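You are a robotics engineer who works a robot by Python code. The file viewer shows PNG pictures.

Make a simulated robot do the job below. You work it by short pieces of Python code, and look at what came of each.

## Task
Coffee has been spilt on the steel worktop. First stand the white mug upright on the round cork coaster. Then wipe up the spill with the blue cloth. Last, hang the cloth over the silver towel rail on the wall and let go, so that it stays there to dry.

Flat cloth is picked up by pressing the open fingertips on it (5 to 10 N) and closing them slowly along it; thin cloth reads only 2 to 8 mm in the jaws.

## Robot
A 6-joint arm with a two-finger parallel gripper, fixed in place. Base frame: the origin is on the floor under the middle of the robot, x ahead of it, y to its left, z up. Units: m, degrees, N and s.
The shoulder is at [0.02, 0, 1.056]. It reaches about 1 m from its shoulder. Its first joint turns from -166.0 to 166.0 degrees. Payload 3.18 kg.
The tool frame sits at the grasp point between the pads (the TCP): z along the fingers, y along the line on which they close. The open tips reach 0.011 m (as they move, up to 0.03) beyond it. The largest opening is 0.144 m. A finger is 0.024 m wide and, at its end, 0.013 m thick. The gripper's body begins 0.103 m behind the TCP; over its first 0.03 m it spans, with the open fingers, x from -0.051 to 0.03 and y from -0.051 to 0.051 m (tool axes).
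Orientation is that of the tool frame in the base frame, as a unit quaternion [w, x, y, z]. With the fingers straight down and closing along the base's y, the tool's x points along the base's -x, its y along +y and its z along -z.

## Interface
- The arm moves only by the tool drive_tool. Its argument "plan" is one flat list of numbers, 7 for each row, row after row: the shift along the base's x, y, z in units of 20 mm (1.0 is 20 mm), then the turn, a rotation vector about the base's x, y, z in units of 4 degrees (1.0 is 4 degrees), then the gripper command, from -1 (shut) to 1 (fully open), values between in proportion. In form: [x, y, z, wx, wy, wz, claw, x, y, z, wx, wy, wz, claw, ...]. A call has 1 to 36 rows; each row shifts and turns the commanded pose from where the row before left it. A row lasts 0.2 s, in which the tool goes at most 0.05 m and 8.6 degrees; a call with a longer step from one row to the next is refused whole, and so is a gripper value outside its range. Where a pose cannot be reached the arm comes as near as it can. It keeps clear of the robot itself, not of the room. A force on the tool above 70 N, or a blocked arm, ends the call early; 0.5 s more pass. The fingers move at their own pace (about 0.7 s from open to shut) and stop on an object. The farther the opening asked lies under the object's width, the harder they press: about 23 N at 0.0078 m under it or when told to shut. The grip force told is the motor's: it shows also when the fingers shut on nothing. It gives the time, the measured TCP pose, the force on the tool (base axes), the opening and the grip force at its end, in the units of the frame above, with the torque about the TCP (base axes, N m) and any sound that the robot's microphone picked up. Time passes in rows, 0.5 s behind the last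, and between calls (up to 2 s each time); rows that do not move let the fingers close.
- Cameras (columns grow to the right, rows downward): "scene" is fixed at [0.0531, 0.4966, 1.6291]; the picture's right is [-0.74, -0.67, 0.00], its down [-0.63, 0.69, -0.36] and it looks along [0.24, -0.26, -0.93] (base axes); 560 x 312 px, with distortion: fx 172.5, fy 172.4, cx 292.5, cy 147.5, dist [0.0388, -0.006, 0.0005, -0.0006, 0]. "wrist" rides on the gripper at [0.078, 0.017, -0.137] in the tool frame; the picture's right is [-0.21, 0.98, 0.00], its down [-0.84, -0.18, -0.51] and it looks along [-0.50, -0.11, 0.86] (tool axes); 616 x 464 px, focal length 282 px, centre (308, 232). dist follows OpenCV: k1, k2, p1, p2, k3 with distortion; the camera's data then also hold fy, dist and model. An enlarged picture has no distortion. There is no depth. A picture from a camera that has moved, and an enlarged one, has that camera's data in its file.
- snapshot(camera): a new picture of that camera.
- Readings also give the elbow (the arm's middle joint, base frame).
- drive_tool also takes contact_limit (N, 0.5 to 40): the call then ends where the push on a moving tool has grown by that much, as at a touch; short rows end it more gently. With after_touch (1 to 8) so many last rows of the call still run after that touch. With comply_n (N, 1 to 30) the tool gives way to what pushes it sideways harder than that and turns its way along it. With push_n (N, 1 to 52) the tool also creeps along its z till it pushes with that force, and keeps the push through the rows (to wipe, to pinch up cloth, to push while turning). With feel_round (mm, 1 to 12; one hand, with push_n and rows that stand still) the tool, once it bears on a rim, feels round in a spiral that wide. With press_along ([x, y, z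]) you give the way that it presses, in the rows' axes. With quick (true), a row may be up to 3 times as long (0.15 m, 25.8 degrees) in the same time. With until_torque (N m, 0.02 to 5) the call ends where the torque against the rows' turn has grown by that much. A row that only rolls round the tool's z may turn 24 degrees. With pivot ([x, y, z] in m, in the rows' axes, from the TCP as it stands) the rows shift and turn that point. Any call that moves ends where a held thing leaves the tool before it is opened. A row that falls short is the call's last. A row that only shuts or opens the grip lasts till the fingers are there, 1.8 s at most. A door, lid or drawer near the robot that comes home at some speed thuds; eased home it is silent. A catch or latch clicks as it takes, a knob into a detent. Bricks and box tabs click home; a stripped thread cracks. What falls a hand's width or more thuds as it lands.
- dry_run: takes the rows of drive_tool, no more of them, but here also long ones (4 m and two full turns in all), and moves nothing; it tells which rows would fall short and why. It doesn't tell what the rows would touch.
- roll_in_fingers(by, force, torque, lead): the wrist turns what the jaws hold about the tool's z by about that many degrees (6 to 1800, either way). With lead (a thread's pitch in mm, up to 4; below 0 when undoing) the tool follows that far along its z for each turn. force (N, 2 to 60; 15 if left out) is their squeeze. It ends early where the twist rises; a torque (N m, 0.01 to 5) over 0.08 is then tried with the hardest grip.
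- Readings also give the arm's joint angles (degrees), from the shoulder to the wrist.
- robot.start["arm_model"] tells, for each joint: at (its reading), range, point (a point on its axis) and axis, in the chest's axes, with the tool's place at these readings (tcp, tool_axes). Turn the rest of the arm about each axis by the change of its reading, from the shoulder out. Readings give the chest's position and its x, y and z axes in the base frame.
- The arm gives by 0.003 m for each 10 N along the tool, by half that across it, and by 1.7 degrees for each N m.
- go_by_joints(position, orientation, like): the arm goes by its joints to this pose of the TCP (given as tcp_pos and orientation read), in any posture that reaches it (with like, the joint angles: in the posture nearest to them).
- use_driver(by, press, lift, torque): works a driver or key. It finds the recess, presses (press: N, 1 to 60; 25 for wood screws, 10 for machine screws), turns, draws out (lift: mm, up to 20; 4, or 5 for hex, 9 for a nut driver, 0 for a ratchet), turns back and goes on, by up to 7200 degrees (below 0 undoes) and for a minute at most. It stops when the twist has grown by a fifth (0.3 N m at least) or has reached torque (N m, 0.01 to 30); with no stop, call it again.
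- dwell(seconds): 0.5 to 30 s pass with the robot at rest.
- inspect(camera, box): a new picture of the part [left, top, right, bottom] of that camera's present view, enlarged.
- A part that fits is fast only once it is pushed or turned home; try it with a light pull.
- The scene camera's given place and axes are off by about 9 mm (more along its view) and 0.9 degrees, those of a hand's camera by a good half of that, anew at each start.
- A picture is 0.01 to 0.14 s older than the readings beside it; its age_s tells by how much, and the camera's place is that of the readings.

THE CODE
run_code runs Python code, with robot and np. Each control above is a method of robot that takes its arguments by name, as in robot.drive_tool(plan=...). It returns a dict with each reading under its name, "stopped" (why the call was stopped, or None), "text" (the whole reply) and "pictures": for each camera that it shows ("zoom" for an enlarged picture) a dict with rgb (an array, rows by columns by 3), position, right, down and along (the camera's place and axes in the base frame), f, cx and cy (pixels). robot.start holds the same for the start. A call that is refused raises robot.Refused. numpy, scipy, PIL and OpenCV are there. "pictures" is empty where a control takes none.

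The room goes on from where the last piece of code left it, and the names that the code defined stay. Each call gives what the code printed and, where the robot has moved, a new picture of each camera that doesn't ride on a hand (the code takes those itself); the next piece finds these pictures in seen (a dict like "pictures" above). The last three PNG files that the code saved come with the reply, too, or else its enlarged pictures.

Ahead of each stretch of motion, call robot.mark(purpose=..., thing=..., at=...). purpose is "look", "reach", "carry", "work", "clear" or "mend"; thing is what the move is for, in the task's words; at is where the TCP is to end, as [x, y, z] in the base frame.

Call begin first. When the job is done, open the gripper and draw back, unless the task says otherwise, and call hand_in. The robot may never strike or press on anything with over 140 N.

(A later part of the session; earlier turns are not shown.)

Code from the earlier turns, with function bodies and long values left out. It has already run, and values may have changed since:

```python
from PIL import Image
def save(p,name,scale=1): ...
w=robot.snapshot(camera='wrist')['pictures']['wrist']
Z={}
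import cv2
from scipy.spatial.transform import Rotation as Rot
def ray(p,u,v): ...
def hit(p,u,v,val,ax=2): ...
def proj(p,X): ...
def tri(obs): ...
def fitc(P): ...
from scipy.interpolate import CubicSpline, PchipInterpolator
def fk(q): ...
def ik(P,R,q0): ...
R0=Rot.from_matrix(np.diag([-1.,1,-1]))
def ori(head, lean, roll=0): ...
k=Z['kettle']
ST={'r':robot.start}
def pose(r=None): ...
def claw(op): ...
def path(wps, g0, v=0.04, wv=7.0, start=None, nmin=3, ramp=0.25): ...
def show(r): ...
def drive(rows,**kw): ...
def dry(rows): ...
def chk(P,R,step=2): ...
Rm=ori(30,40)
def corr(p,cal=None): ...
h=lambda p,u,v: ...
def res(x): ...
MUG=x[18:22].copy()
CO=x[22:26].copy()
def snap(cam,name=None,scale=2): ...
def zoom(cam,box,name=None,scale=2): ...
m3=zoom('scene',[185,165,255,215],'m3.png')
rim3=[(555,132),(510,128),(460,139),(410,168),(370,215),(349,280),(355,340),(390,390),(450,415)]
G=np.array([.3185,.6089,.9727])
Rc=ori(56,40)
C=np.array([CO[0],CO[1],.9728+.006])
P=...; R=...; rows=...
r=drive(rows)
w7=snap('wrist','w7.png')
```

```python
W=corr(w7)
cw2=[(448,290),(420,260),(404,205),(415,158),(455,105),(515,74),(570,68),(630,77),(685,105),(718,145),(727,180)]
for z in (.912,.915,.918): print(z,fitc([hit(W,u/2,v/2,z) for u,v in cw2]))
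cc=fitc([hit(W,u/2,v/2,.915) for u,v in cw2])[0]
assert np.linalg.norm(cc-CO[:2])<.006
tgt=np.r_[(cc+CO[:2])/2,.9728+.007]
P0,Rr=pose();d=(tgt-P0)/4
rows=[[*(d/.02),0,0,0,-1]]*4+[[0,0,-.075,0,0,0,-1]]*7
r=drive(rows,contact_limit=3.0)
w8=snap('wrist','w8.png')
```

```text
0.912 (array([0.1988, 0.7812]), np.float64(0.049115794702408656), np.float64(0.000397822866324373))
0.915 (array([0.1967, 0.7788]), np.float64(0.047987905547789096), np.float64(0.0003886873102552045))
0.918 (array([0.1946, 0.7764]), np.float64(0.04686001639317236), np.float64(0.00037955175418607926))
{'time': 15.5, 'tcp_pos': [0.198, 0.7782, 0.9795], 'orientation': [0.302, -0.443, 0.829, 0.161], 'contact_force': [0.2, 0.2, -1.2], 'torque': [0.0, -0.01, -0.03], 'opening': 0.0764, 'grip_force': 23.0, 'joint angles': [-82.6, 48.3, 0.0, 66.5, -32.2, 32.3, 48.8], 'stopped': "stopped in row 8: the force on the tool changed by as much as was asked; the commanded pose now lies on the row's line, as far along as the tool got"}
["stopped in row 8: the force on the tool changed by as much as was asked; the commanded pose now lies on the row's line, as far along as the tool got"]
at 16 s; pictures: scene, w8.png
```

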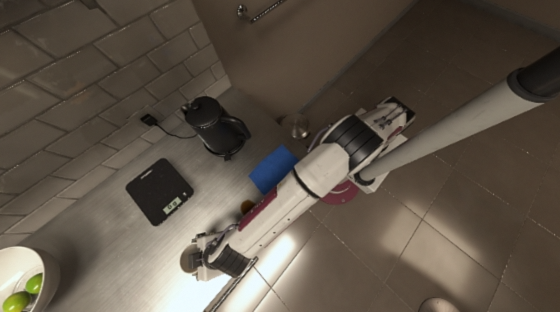

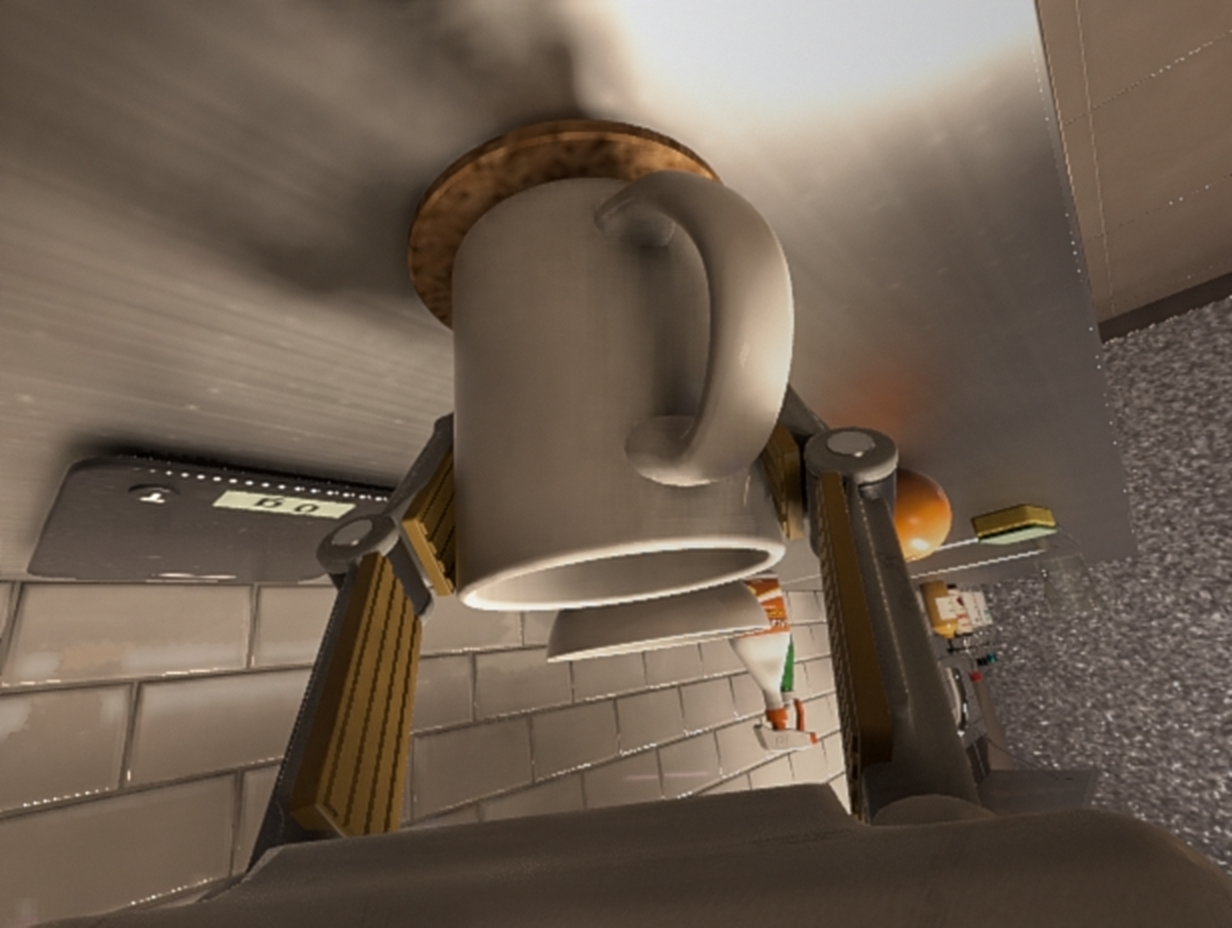

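```python
ZC=corr(Z['cloth'])
for q in [(286,29),(398,129),(287,250),(175,134),(225,196),(222,83),(345,84),(345,192)]: print(q,hit(ZC,*q,.912))
def spillmask(p):
    hsv=cv2.cvtColor(p['rgb'],cv2.COLOR_RGB2HSV)
    return (hsv[...,0]>5)&(hsv[...,0]<22)&(hsv[...,1]>170)&(hsv[...,2]>50)
mk=spillmask(Z['cloth']);mk[:195]=0;mk[:,240:]=0;mk[:,:130]=0
cn=max(cv2.findContours(mk.astype(np.uint8),cv2.RETR_EXTERNAL,cv2.CHAIN_APPROX_NONE)[0],key=len)[:,0]
SP=np.array([hit(ZC,u,v,.909) for u,v in cn]);print(SP.min(0),SP.max(0),SP.mean(0))
ZR=corr(Z['rail2'])
for xw in (.695,.70,.705):
    F=hit(ZR,215/2,250/2,xw,0);print('flange',F,'end',hit(ZR,358/2,437/2,F[2]),'bar',hit(ZR,1015/2,0,F[2]),hit(ZR,410/2,395/2,F[2]))
W0=corr(w);print([hit(W0,u/2,v/2,0) for u,v in [(0,460),(250,402),(550,342),(770,297)]])
K=corr(k);print('counter back corner',hit(K,690/2,10/2,.908),hit(K,0,528/2,.908))
cz=zoom('scene',[225,135,330,230],'cz.png')
for P_,o in [((.19,.46,.94),ori(90,0,-90)),((.19,.46,1.0),ori(90,0,-90)),((.19,.55,.94),ori(90,0,-90)),((.19,.6,.94),ori(90,0,-90)),((.19,.65,.94),ori(90,10,-90)),((.23,.65,.94),ori(90,10,-90)),((.23,.65,.94),ori(75,10,-75)),((.23,.65,.94),ori(75,14,-75))]:
    print(P_,ik(np.array(P_),o,[-70,30,0,100,0,45,70]))
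```

```text
(286, 29) [0.2894 0.3116 0.912 ]
(398, 129) [0.0924 0.3142 0.912 ]
(287, 250) [0.0959 0.5107 0.912 ]
(175, 134) [0.2929 0.5075 0.912 ]
(225, 196) [0.1928 0.5173 0.912 ]
(222, 83) [0.2978 0.4218 0.912 ]
(345, 84) [0.1803 0.3154 0.912 ]
(345, 192) [0.0901 0.4163 0.912 ]
[0.1511 0.5566 0.909 ] [0.2345 0.6208 0.909 ] [0.1919 0.5901 0.909 ]
flange [0.695  0.0858 1.173 ] end [0.6347 0.1035 1.173 ] bar [ 0.6344 -0.0742  1.173 ] [0.6362 0.0888 1.173 ]
flange [0.7    0.0826 1.1695] end [0.6392 0.1004 1.1695] bar [ 0.6389 -0.0787  1.1695] [0.6407 0.0857 1.1695]
flange [0.705  0.0794 1.166 ] end [0.6437 0.0974 1.166 ] bar [ 0.6434 -0.0831  1.166 ] [0.6453 0.0825 1.166 ]
[array([ 0.6876, -1.4594,  0.    ]), array([ 0.6756, -0.8431,  0.    ]), array([ 0.6815, -0.1951,  0.    ]), array([0.6836, 0.2363, 0.    ])]
counter back corner [0.6912 0.2493 0.908 ] [0.6987 0.7702 0.908 ]
(0.19, 0.46, 0.94) (array([-69.7,  26.1,   0. , 103.8,  -0. ,  50.1,  69.7]), 0.0)
(0.19, 0.46, 1.0) (array([-69.7,  20.4,   0. , 102.1,  -0. ,  55. ,  69.7]), 0.0463)
(0.19, 0.55, 0.94) (array([-72.8,  35.6,   0. ,  87.2,  -0. ,  55. ,  72.8]), 0.0409)
(0.19, 0.6, 0.94) (array([-74.2,  40. ,   0. ,  79.6,  -0. ,  55. ,  74.2]), 0.1004)
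(0.19, 0.65, 0.94) (array([-74.3,  44.7,   0. ,  70.3,   3.3,  55. ,  72.6]), 0.0076)
(0.23, 0.65, 0.94) (array([-70.8,  45.8,   0. ,  68.4,   3.9,  55. ,  68.9]), 0.0261)
(0.23, 0.65, 0.94) (array([-71.9,  45.8,   0. ,  68.3,   0.7,  55. ,  71.6]), 0.0175)
(0.23, 0.65, 0.94) (array([-71.8,  43.9,   0. ,  72.5,   1. ,  49.7,  71.2]), 0.0)
at 16 s; pictures: cz.png
```

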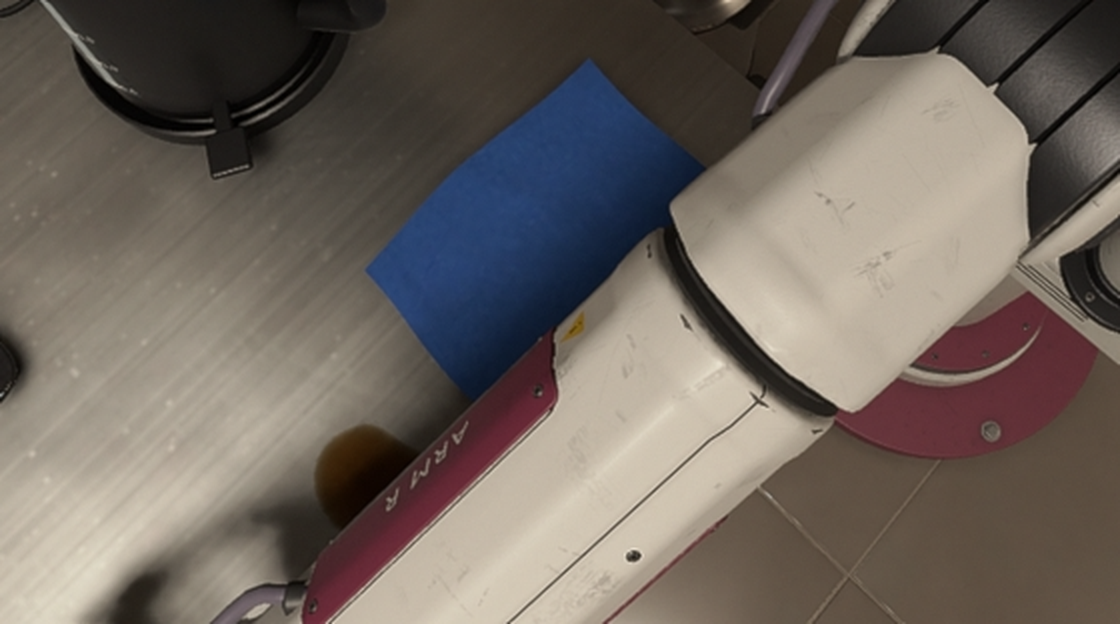

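```python
P0,Rr=pose();zc=Rr.apply([0,0,1])
back=P0-.10*zc
PIN=np.array([.193,.471,.94])
rows,P,R=path([(P0-.06*zc,Rr,claw(.12)),(back+[0,-.003,0],Rr,claw(.12)),([.174,.60,1.04],ori(65,20,-37),claw(.08)),([.191,.49,.99],ori(70,3,-67),claw(.054)),(PIN+[0,0,.022],R0,claw(.054))],claw(.12),v=0.035,ramp=0.2)
chk(P,R,2)
robot.mark(purpose='clear',thing='white mug',at=[float(x) for x in back])
r=drive([[0,0,0,0,0,0,claw(.12)]])
robot.mark(purpose='reach',thing='blue cloth',at=[float(x) for x in PIN])
r=drive(rows)
w9=snap('wrist','w9.png');m7=zoom('scene',[165,180,305,285],'m7.png')
```

```text
0 [0.198  0.7782 0.9795] [-82.6  48.4   0.   66.2 -32.1  32.6  48.6] 0.0
2 [0.1907 0.7679 0.9951] [-83.1  45.7   0.   68.8 -32.4  32.9  49.2] 0.0
4 [0.1683 0.7353 1.0431] [-84.9  37.7   0.   75.4 -32.6  35.   50.4] 0.0
6 [0.1634 0.6924 1.0547] [-84.1  32.7   0.   79.8 -25.5  38.9  51.3] 0.0
8 [0.1683 0.6456 1.0486] [-81.2  29.2   0.   83.6 -15.2  43.2  52.2] 0.0
10 [0.1743 0.5974 1.0395] [-77.3  26.    0.   88.1  -5.7  46.8  53.2] 0.0
12 [0.1822 0.5462 1.0233] [-74.8  24.4   0.   91.9  -3.6  52.1  60.6] 0.0
14 [0.1901 0.4971 0.9956] [-71.4  24.2   0.   96.5  -0.6  55.   66.8] 0.0029
16 [0.1927 0.4737 0.9667] [-70.   25.6   0.   99.4  -0.   54.6  69.5] 0.0
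17 [0.193 0.471 0.962] [-69.8  25.9   0.   99.8  -0.   54.3  69.8] 0.0
{'time': 16.5, 'tcp_pos': [0.1981, 0.7784, 0.9799], 'orientation': [0.302, -0.443, 0.829, 0.161], 'contact_force': [-0.1, 0.3, -1.2], 'torque': [-0.02, 0.01, 0.0], 'opening': 0.1202, 'grip_force': 0.0, 'joint angles': [-82.6, 48.3, 0.0, 66.4, -32.2, 32.4, 48.8], 'stopped': None}
['mean force: [0.05, -0.17, -0.8]']
{'time': 20.5, 'tcp_pos': [0.1912, 0.4698, 0.9604], 'orientation': [0.002, 0.0, 1.0, 0.001], 'contact_force': [-0.4, -0.6, 0.2], 'torque': [0.04, 0.01, 0.03], 'opening': 0.055, 'grip_force': 0.0, 'joint angles': [-70.0, 25.8, 0.0, 100.4, -0.2, 53.7, 70.2], 'stopped': None}
at 21 s; pictures: scene, w9.png, m7.png
```

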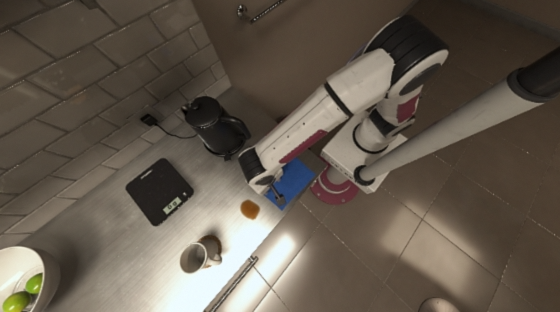

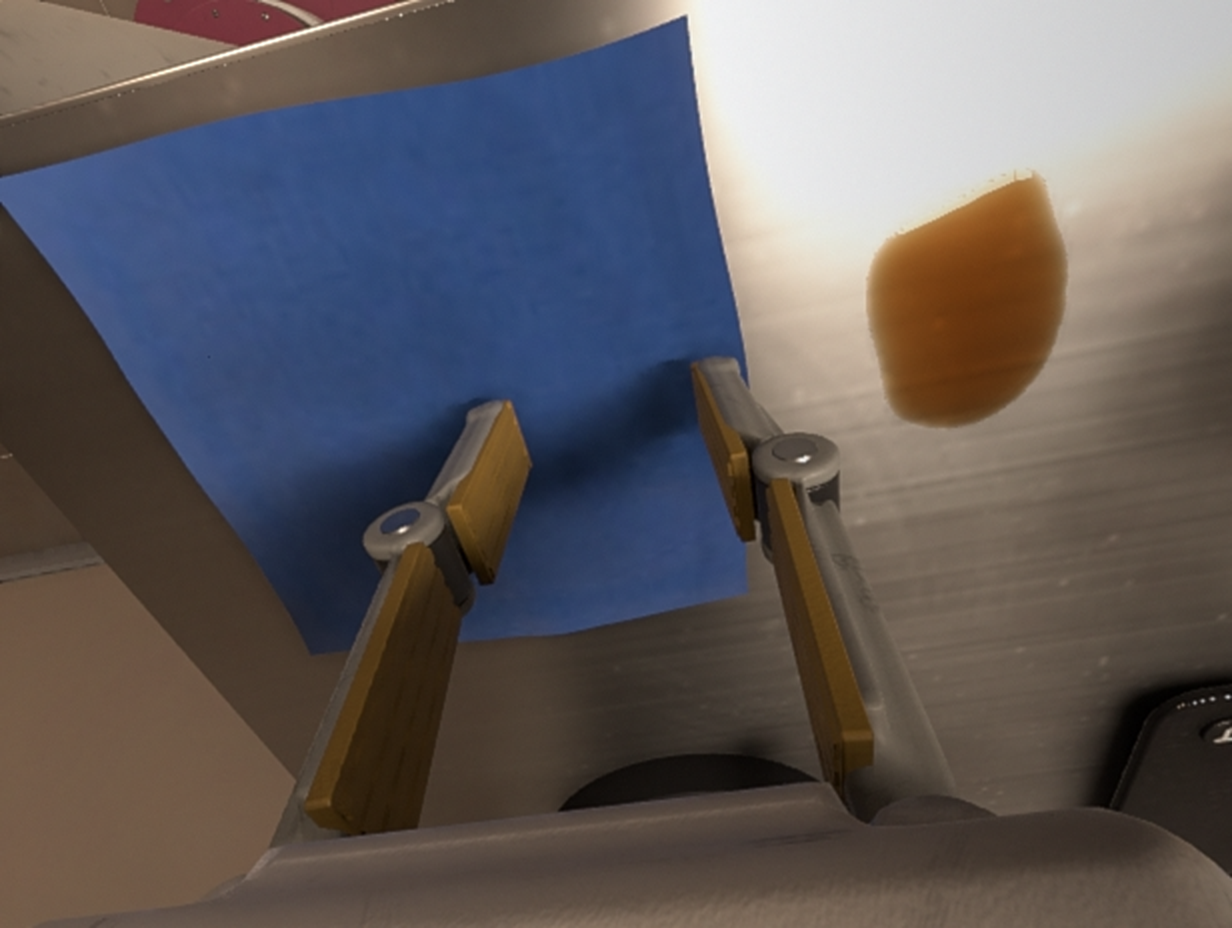

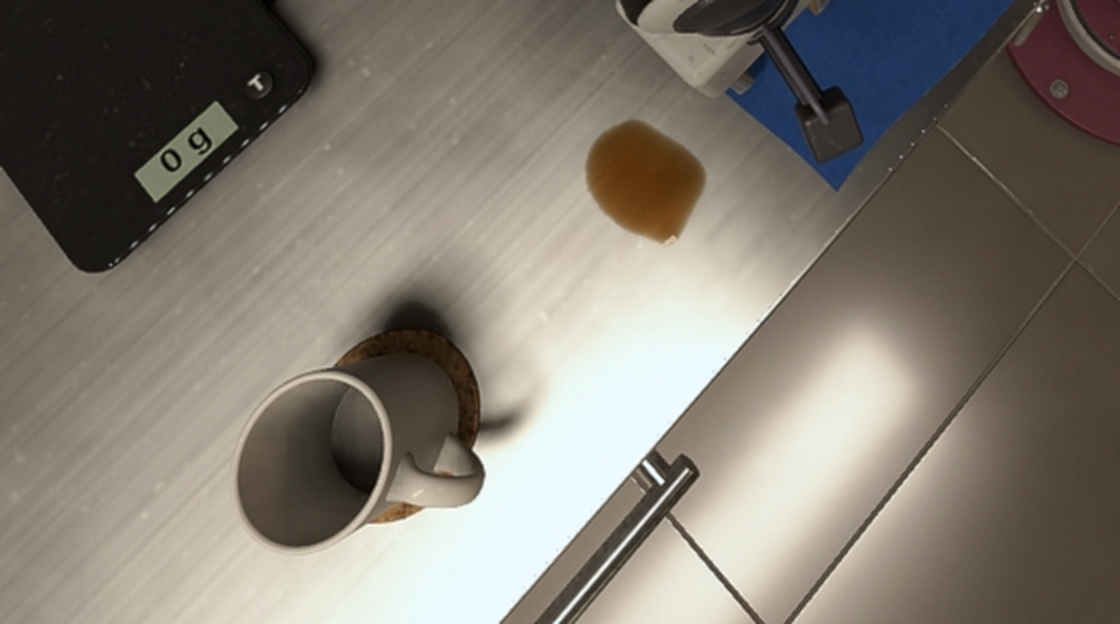

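```python
W=corr(w9)
print([hit(W,u/2,v/2,.912) for u,v in [(687,15),(733,300),(747,380),(747,593),(310,655)]])
print(tri([(W,687/2,15/2),(ZC,287,250)]),tri([(W,747/2,593/2),(ZC,175,134)]))
spw=[(1035,172),(1055,220),(1067,270),(1058,340),(1020,395),(950,428),(900,415),(880,370),(866,300),(885,240),(960,200)]
SP=np.array([hit(W,u/2,v/2,.909) for u,v in spw]);print(SP)
robot.mark(purpose='reach',thing='blue cloth',at=[.192,.47,.94])
g=claw(.054)
r=drive([[.02,0,-.22,0,0,0,g]]*3+[[0,0,-.1,0,0,0,g]]*9,contact_limit=4.0)
```

```text
[array([0.0971, 0.5137, 0.912 ]), array([0.1694, 0.5175, 0.912 ]), array([0.1968, 0.5192, 0.912 ]), array([0.2923, 0.5104, 0.912 ]), array([0.2883, 0.3137, 0.912 ])]
(array([0.0966, 0.512 , 0.9148]), [np.float64(0.001572401539602211), np.float64(0.0015724015396022697)]) (array([0.2927, 0.5089, 0.9119]), [np.float64(0.0014760469241180628), np.float64(0.0014760469241179173)])
[[0.1522 0.6056 0.909 ]
 [0.1667 0.6134 0.909 ]
 [0.1826 0.6196 0.909 ]
 [0.2055 0.6208 0.909 ]
 [0.2234 0.6115 0.909 ]
 [0.2316 0.5889 0.909 ]
 [0.2226 0.5712 0.909 ]
 [0.2039 0.5639 0.909 ]
 [0.179  0.559  0.909 ]
 [0.1619 0.5644 0.909 ]
 [0.1553 0.5854 0.909 ]]
{'time': 22.6, 'tcp_pos': [0.1942, 0.4715, 0.9437], 'orientation': [0.003, 0.0, 1.0, 0.002], 'contact_force': [0.8, -0.4, 2.9], 'torque': [-0.02, 0.01, -0.03], 'opening': 0.0449, 'grip_force': 0.4, 'joint angles': [-69.7, 27.1, 0.0, 101.4, -0.2, 51.2, 69.9], 'stopped': "stopped in row 8: the force on the tool changed by as much as was asked; the commanded pose now lies on the row's line, as far along as the tool got"}
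["stopped in row 8: the force on the tool changed by as much as was asked; the commanded pose now lies on the row's line, as far along as the tool got"]
at 23 s; pictures: scene
```

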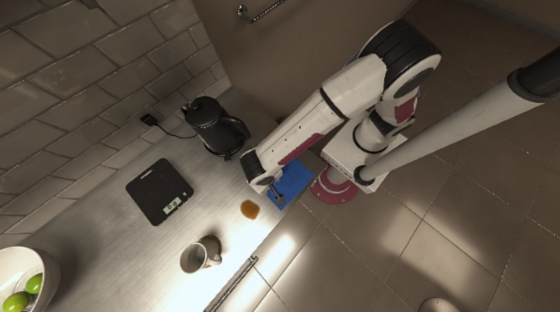

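```python
w10=snap('wrist','w10.png')
```

```text
at 23 s; pictures: w10.png
```

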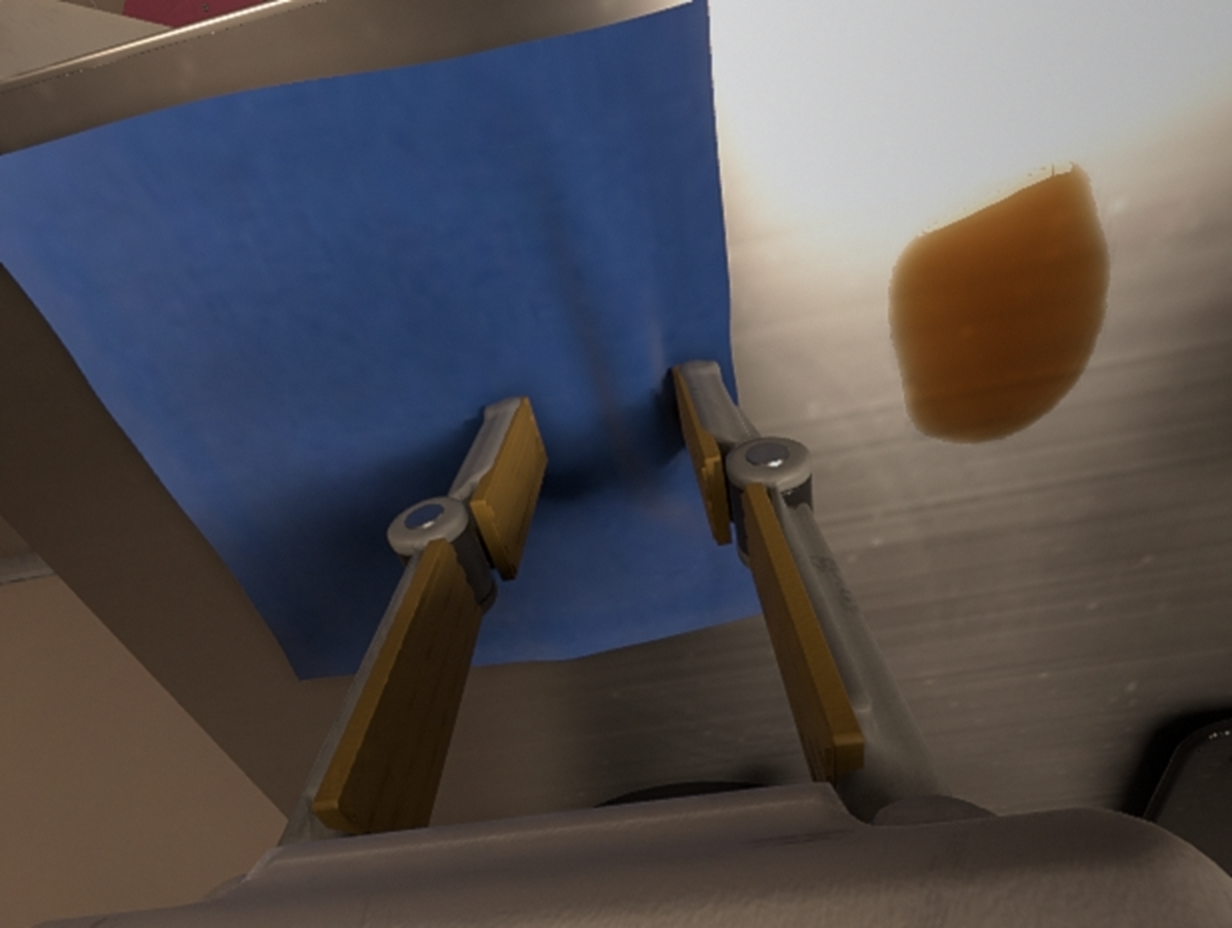

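```python
robot.mark(purpose='reach',thing='blue cloth',at=[.194,.4715,.941])
ops=[.045]*3+[.041,.037,.033,.029,.025,.021,.017,.013]
rows=[[0,0,0,0,0,0,claw(o)] for o in ops]+[[0,0,0,0,0,0,-1]]*2
r=drive(rows,push_n=7.5)
w11=snap('wrist','w11.png');m8=zoom('scene',[225,135,330,230],'m8.png')
```

```text
{'time': 31.2, 'tcp_pos': [0.1943, 0.4709, 0.9417], 'orientation': [0.0, -0.001, 1.0, 0.001], 'contact_force': [0.0, -0.6, 7.4], 'torque': [0.01, 0.0, 0.03], 'opening': 0.009, 'grip_force': 11.5, 'joint angles': [-69.7, 27.4, 0.0, 101.3, 0.1, 51.1, 69.5], 'stopped': None}
['mean force: [-0.22, -0.56, 6.99]']
at 31 s; pictures: scene, w11.png, m8.png
```

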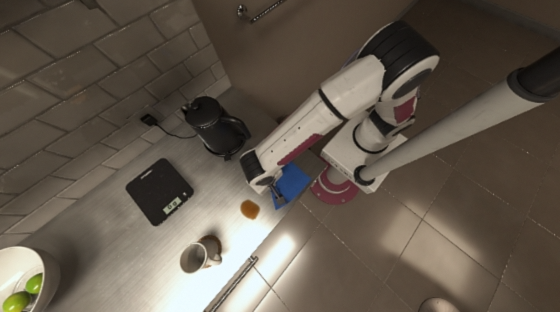

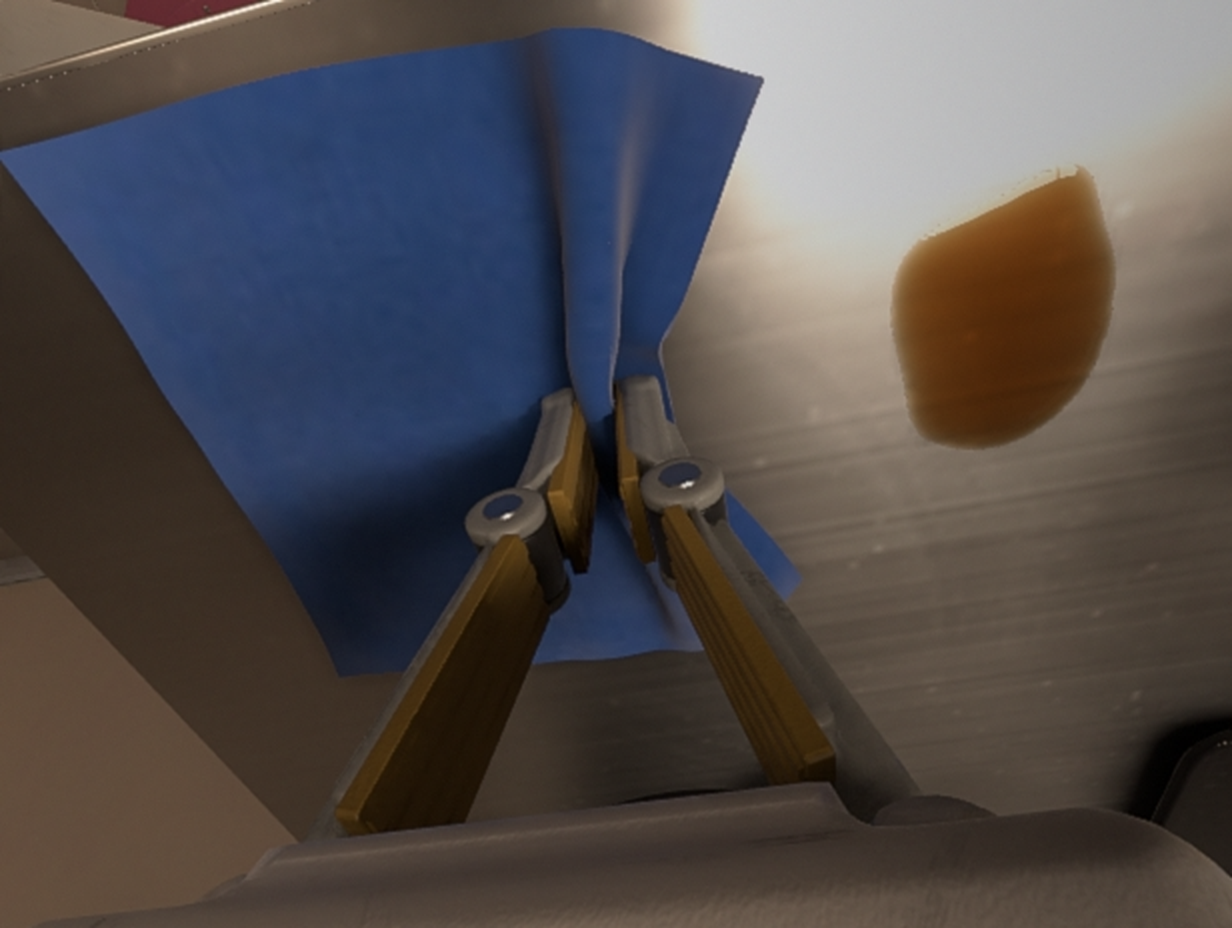

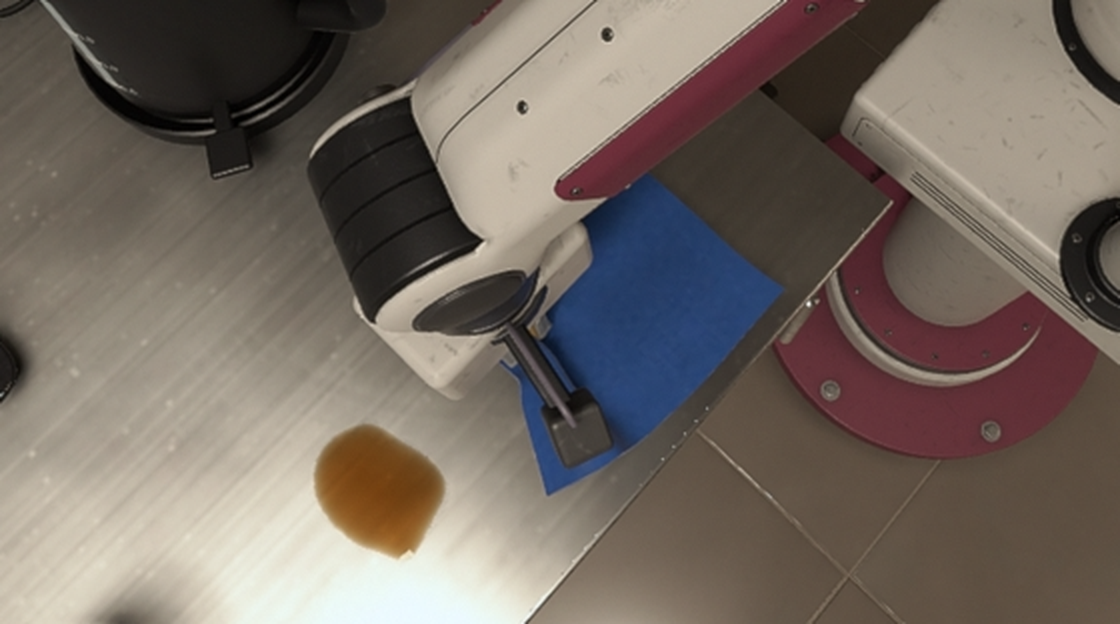

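```python
TIP=np.array([0,-.012,.03])   # pressing point in tool axes
def wipe_rows(pts,v=.014,lean=lambda y:np.interp(y,[.47,.54,.64],[0,4,12])):
    P0,Rr=pose();t0=P0+Rr.apply(TIP)
    Q=np.array([t0[:2]]+list(pts));T=np.r_[0,np.cumsum(np.linalg.norm(np.diff(Q,axis=0),axis=1))]
    f=PchipInterpolator(T,Q);n=int(np.ceil(T[-1]/v))+1
    sp=np.ones(n);sp[[0,-1]]=.5;t=np.r_[0,np.cumsum(sp)]/sp.sum()*T[-1]
    XY=f(t);Rs=Rot.concatenate([Rr]+[ori(85,lean(y),-85) for y in XY[1:,1]])
    Pp=np.c_[XY,np.full(len(XY),t0[2])]-Rs.apply(TIP)
    dr=np.degrees((Rs[1:]*Rs[:-1].inv()).as_rotvec())
    return np.c_[np.diff(Pp,axis=0)/.02,dr/4,-np.ones(n)],Pp,Rs
rows,P,R=wipe_rows([(.185,.52),(.16,.562),(.228,.574),(.157,.586)])
print(len(rows));chk(P,R,4)
robot.mark(purpose='work',thing='coffee spill, with the blue cloth',at=[.195,.65,.943])
r=drive(rows,push_n=7,press_along=[0,0,-1])
w12=snap('wrist','w12.png');m9=zoom('scene',[190,155,320,255],'m9.png')
```

```text
19
0 [0.1943 0.4709 0.9417] [-69.7  27.4   0.  101.3   0.   51.3  69.5] 0.0
4 [0.1879 0.5189 0.9421] [-71.8  31.6   0.   93.7   0.6  52.6  71.5] 0.0
8 [0.1606 0.5686 0.9427] [-75.7  34.9   0.   87.8   1.1  51.8  75. ] 0.0
12 [0.2152 0.5798 0.9428] [-70.7  38.    0.   82.1   2.   53.6  69.6] 0.0
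16 [0.2091 0.5884 0.9429] [-71.5  38.4   0.   81.4   2.1  53.2  70.3] 0.0
19 [0.1566 0.5939 0.943 ] [-76.6  36.8   0.   84.3   1.4  51.2  75.7] 0.0
{'time': 35.6, 'tcp_pos': [0.157, 0.5929, 0.9419], 'orientation': [0.009, 0.001, 0.998, 0.068], 'contact_force': [2.7, -1.0, 6.0], 'torque': [-0.07, -0.06, 0.04], 'opening': 0.0084, 'grip_force': 10.4, 'joint angles': [-76.6, 36.8, 0.0, 84.7, 1.1, 50.7, 76.1], 'stopped': None}
at 36 s; pictures: scene, w12.png, m9.png
```

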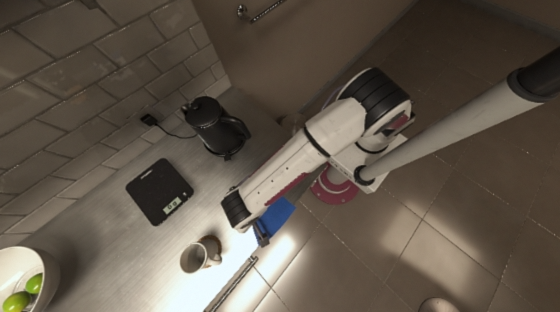

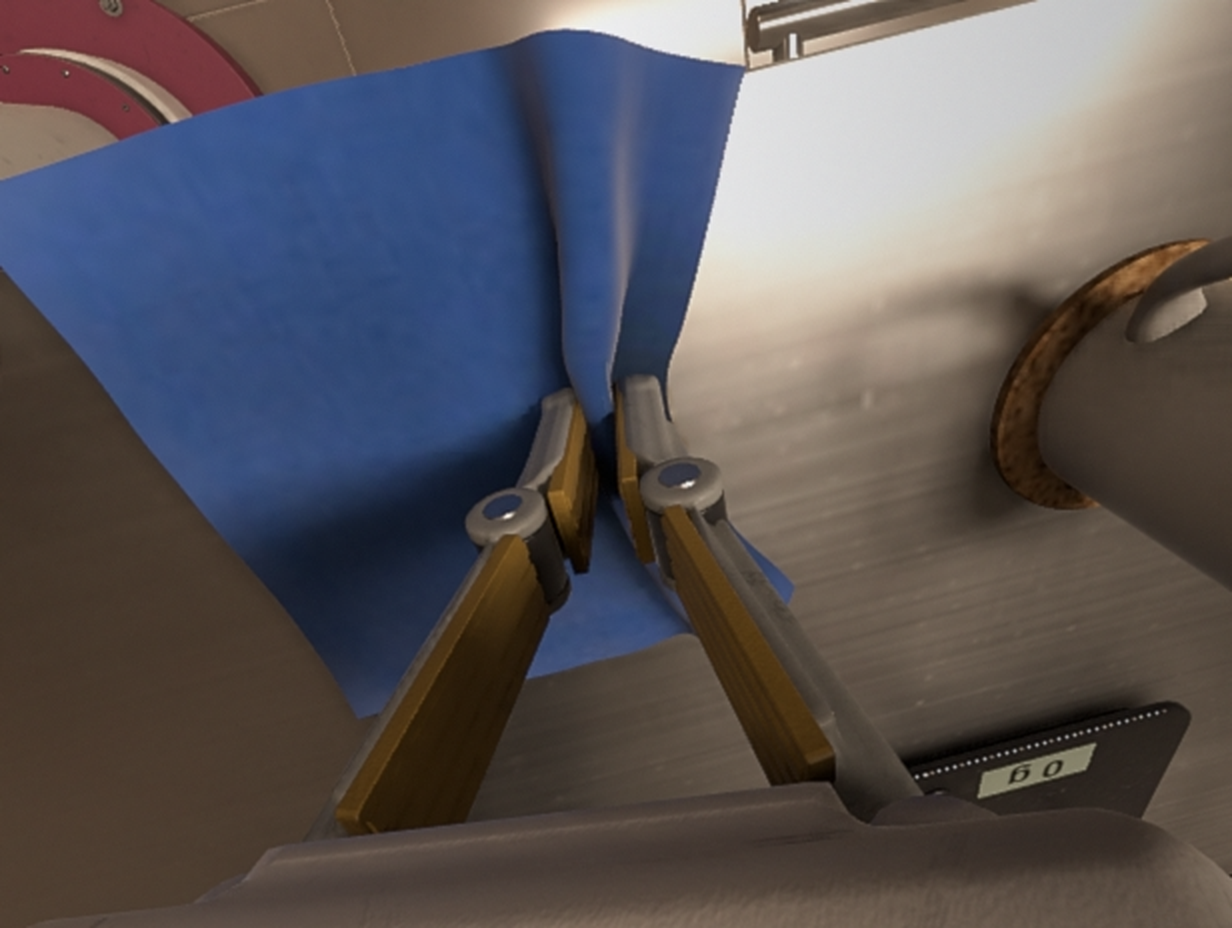

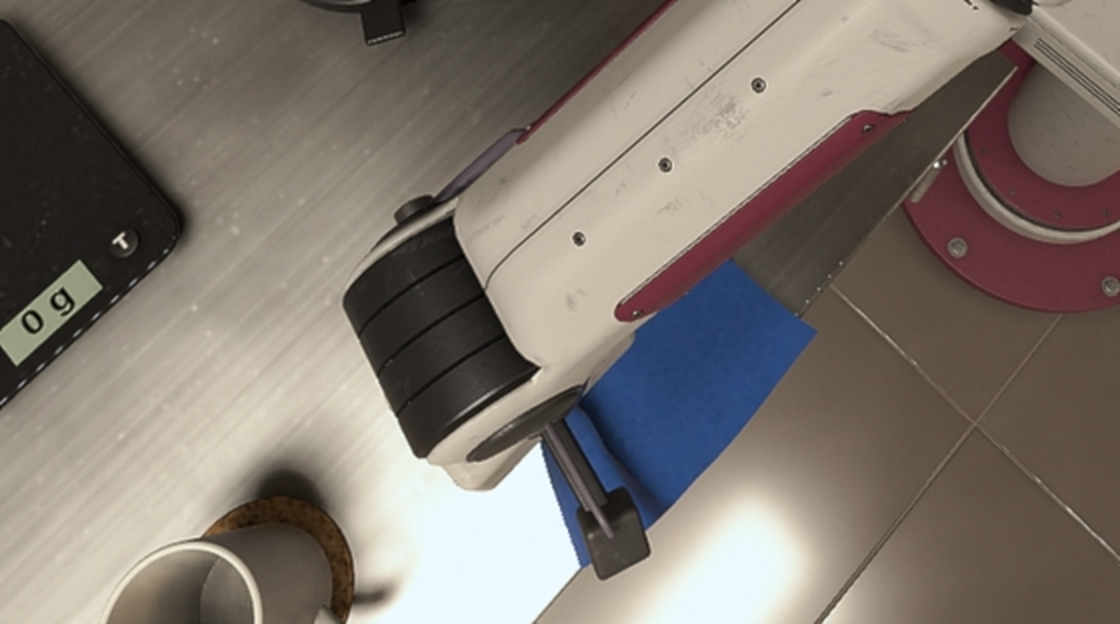

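```python
rows,P,R=wipe_rows([(.23,.598),(.152,.608),(.222,.622),(.195,.645),(.172,.625),(.192,.57),(.195,.485)])
print(len(rows));chk(P,R,4)
robot.mark(purpose='work',thing='coffee spill, with the blue cloth',at=[float(a) for a in P[-1]])
r=drive(rows[:36],push_n=7,press_along=[0,0,-1])
if len(rows)>36 and not r['stopped']: r=drive(rows[36:],push_n=7,press_along=[0,0,-1])
w13=snap('wrist','w13.png');m10=zoom('scene',[205,175,305,245],'m10.png')
```

```text
32
0 [0.157  0.5929 0.9419] [-76.6  36.6   0.   84.9   1.   50.6  76.2] 0.0
4 [0.2213 0.6016 0.942 ] [-70.6  40.2   0.   78.3   2.6  53.5  69.3] 0.0
8 [0.2025 0.6092 0.942 ] [-72.5  40.    0.   78.8   2.4  52.5  71.2] 0.0
12 [0.1543 0.6162 0.9421] [-77.2  38.7   0.   81.1   1.7  50.7  76.2] 0.0
16 [0.2196 0.6263 0.9422] [-71.3  42.3   0.   74.5   3.   53.1  69.7] 0.0
20 [0.1819 0.6449 0.9424] [-75.1  42.3   0.   74.6   2.6  51.3  73.7] 0.0
24 [0.1858 0.5973 0.9419] [-73.8  38.2   0.   81.9   1.9  52.   72.7] 0.0
28 [0.1938 0.5446 0.9413] [-71.9  34.2   0.   89.1   1.   53.   71.3] 0.0
32 [0.195  0.4966 0.9407] [-70.5  30.    0.   96.7   0.3  52.4  70.3] 0.0
{'time': 42.6, 'tcp_pos': [0.1948, 0.4981, 0.9406], 'orientation': [-0.001, 0.0, 1.0, 0.011], 'contact_force': [0.2, 3.0, 7.3], 'torque': [0.08, 0.02, -0.01], 'opening': 0.0084, 'grip_force': 10.7, 'joint angles': [-70.3, 30.1, 0.0, 96.7, 0.8, 52.2, 69.9], 'stopped': None}
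at 43 s; pictures: scene, w13.png, m10.png
```

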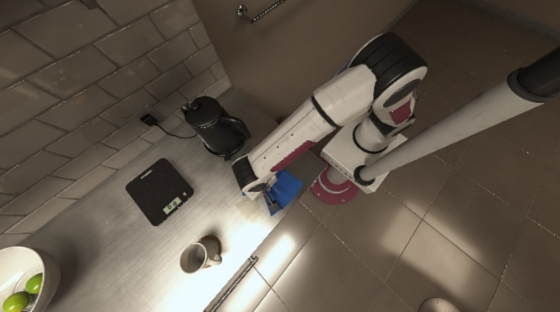

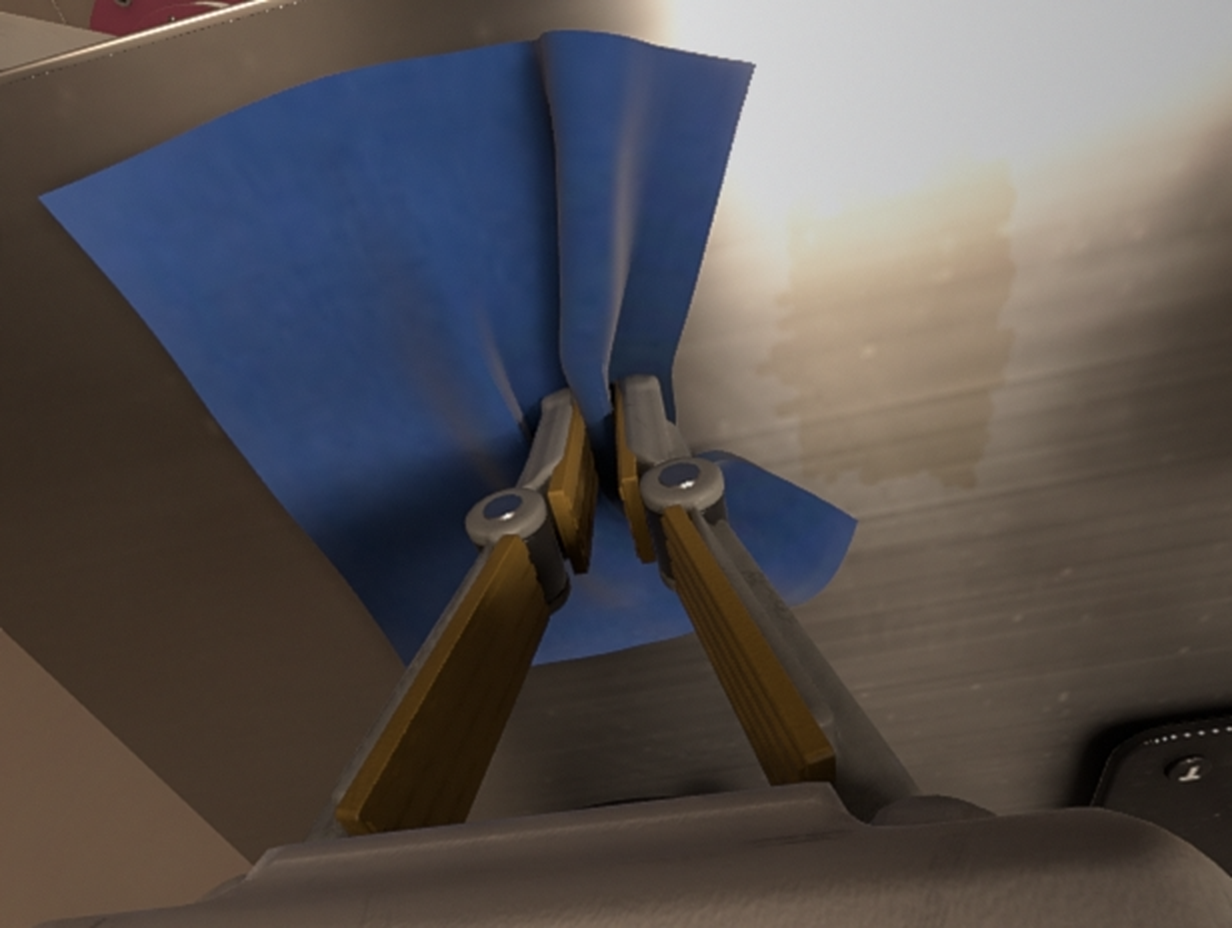

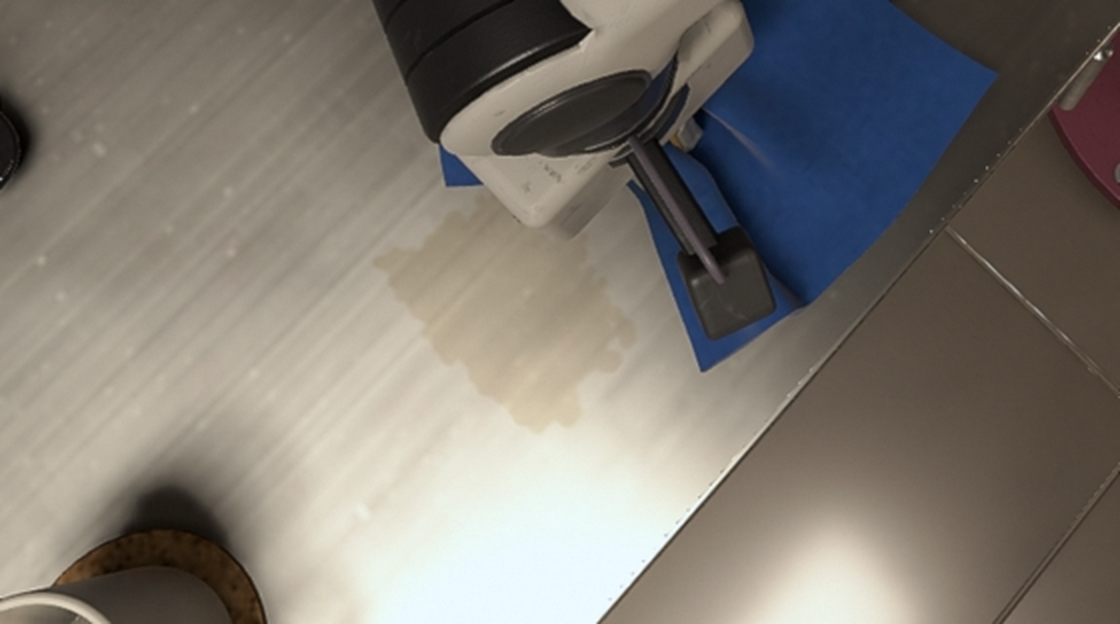

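```python
M=corr(m10)
print(np.array([hit(M,u/2,v/2,.909) for u,v in [(372,263),(430,350),(530,432),(578,420),(635,335),(590,250),(480,195)]]))
rows,P,R=wipe_rows([(.158,.555),(.24,.572),(.152,.59),(.243,.608),(.152,.626),(.24,.644),(.16,.655),(.225,.64),(.2,.58),(.197,.485)],v=.017,lean=lambda y:np.interp(y,[.47,.54,.66],[0,4,13.5]))
print(len(rows));chk(P,R,6)
robot.mark(purpose='work',thing='coffee spill, with the blue cloth',at=[float(a) for a in P[-1]])
sp=int(np.argmin(P[20:36,0]))+20
r=drive(rows[:sp],push_n=9,press_along=[0,0,-1])
if not r['stopped']: r=drive(rows[sp:],push_n=9,press_along=[0,0,-1])
w14=snap('wrist','w14.png');m11=zoom('scene',[205,175,305,245],'m11.png')
```

```text
[[0.2503 0.619  0.909 ]
 [0.2051 0.6253 0.909 ]
 [0.1501 0.6181 0.909 ]
 [0.1388 0.6013 0.909 ]
 [0.1453 0.562  0.909 ]
 [0.1847 0.5512 0.909 ]
 [0.2372 0.5682 0.909 ]]
51
0 [0.1948 0.4981 0.9406] [-70.4  30.    0.   96.7   0.7  52.1  70. ] 0.0
6 [0.164  0.5682 0.9414] [-75.4  35.1   0.   87.7   1.2  51.8  74.7] 0.0
12 [0.216  0.5864 0.9416] [-70.8  38.7   0.   81.1   2.1  53.5  69.6] 0.0
18 [0.1889 0.6054 0.9418] [-73.7  39.1   0.   80.4   2.1  52.1  72.5] 0.0
24 [0.1945 0.6239 0.942 ] [-73.6  41.    0.   77.    2.5  52.1  72.2] 0.0
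30 [0.2106 0.6433 0.9421] [-72.5  43.5   0.   72.4   3.2  52.7  70.8] 0.0
36 [0.1667 0.6593 0.9423] [-76.7  43.2   0.   73.1   2.4  50.8  75.4] 0.0
42 [0.2199 0.6346 0.9421] [-71.5  43.1   0.   73.    3.2  53.2  69.8] 0.0
48 [0.1974 0.538  0.941 ] [-71.4  33.8   0.   90.    1.   53.   70.8] 0.0
51 [0.197  0.4966 0.9405] [-70.3  30.1   0.   96.6   0.3  52.4  70.1] 0.0
{'time': 48.5, 'tcp_pos': [0.154, 0.6307, 0.9414], 'orientation': [0.01, 0.001, 0.996, 0.087], 'contact_force': [2.4, -0.7, 8.7], 'torque': [-0.14, -0.08, 0.02], 'opening': 0.0084, 'grip_force': 10.6, 'joint angles': [-77.6, 40.6, 0.0, 77.7, 1.3, 51.6, 77.1], 'stopped': None}
{'time': 53.8, 'tcp_pos': [0.1963, 0.4961, 0.9414], 'orientation': [0.002, 0.002, 1.0, 0.009], 'contact_force': [-0.4, 3.1, 8.9], 'torque': [0.13, 0.01, 0.0], 'opening': 0.0084, 'grip_force': 10.6, 'joint angles': [-70.3, 30.1, 0.0, 96.5, 0.2, 52.3, 70.4], 'stopped': None}
at 54 s; pictures: scene, w14.png, m11.png
```

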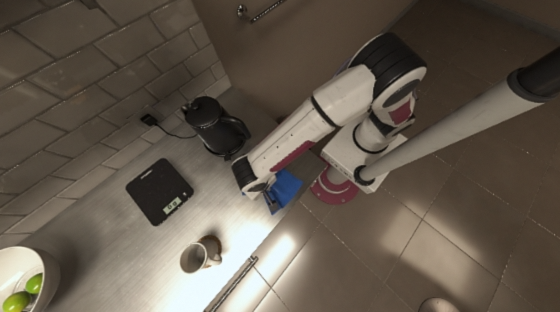

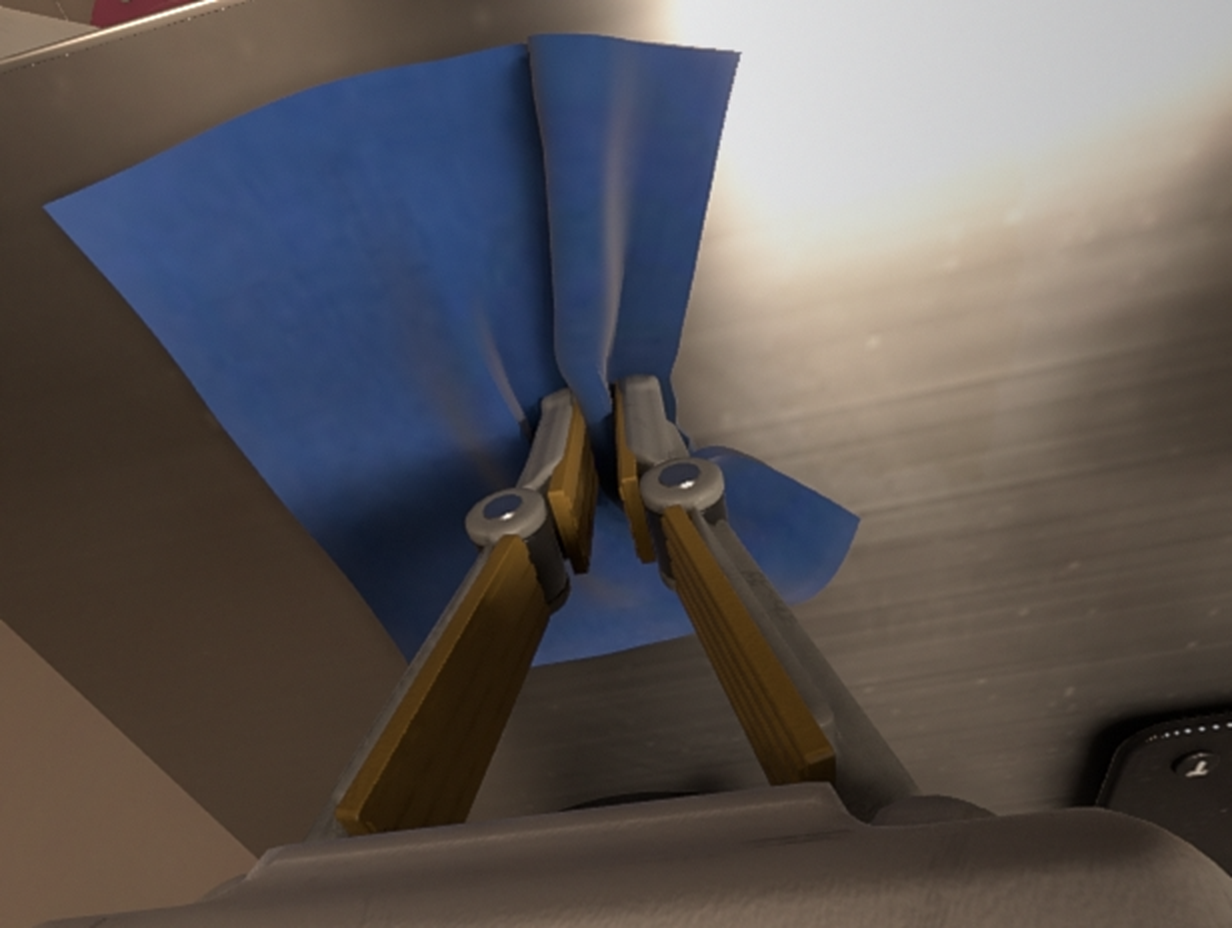

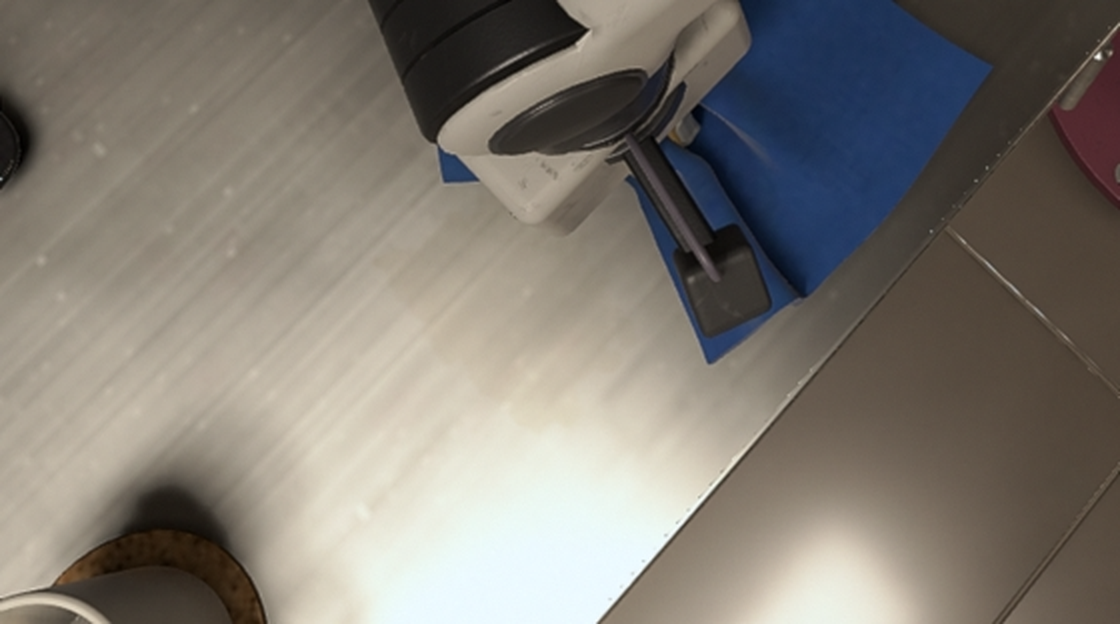

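```python
def ortho(p,x0=.08,x1=.34,y0=.46,y1=.72,z=.909,res=.001):
    pc=corr(p);X,Y=np.meshgrid(np.arange(x0,x1,res),np.arange(y0,y1,res),indexing='ij')
    D=np.stack([X,Y,np.full_like(X,z)],-1)-pc['position'];zz=D@pc['along']
    u=pc['cx']+pc['f']*(D@pc['right'])/zz;v=pc['cy']+pc['f']*(D@pc['down'])/zz
    return cv2.remap(p['rgb'].astype(np.float32),u.astype(np.float32),v.astype(np.float32),cv2.INTER_LINEAR)
def tint(p):
    o=cv2.GaussianBlur(ortho(p),(0,0),1.5)+1;return np.log(o[...,0]/o[...,2])
ts=[tint(p) for p in (m7,m10,m11)]
for t in ts: print(t[90:140,115:150].mean(),t[90:140,175:190].mean(),t[120,80:200:8].round(3))
Image.fromarray(np.clip((np.hstack(ts)-.05)*1200,0,255).astype(np.uint8)).resize((1560,520)).save('t.png')
```

```text
1.7017858 0.14143646 [0.183 0.183 0.176 0.513 1.447 1.707 1.874 1.875 1.677 1.367 0.406 0.144
 0.147 0.152 0.15 ]
0.22241388 0.13046175 [0.215 0.216 0.211 0.238 0.231 0.225 0.225 0.217 0.217 0.228 0.223 0.142
 0.136 0.142 0.142]
0.17183413 0.13049312 [0.213 0.22  0.204 0.181 0.173 0.171 0.169 0.171 0.172 0.177 0.17  0.14
 0.139 0.143 0.141]
at 54 s; pictures: t.png
```

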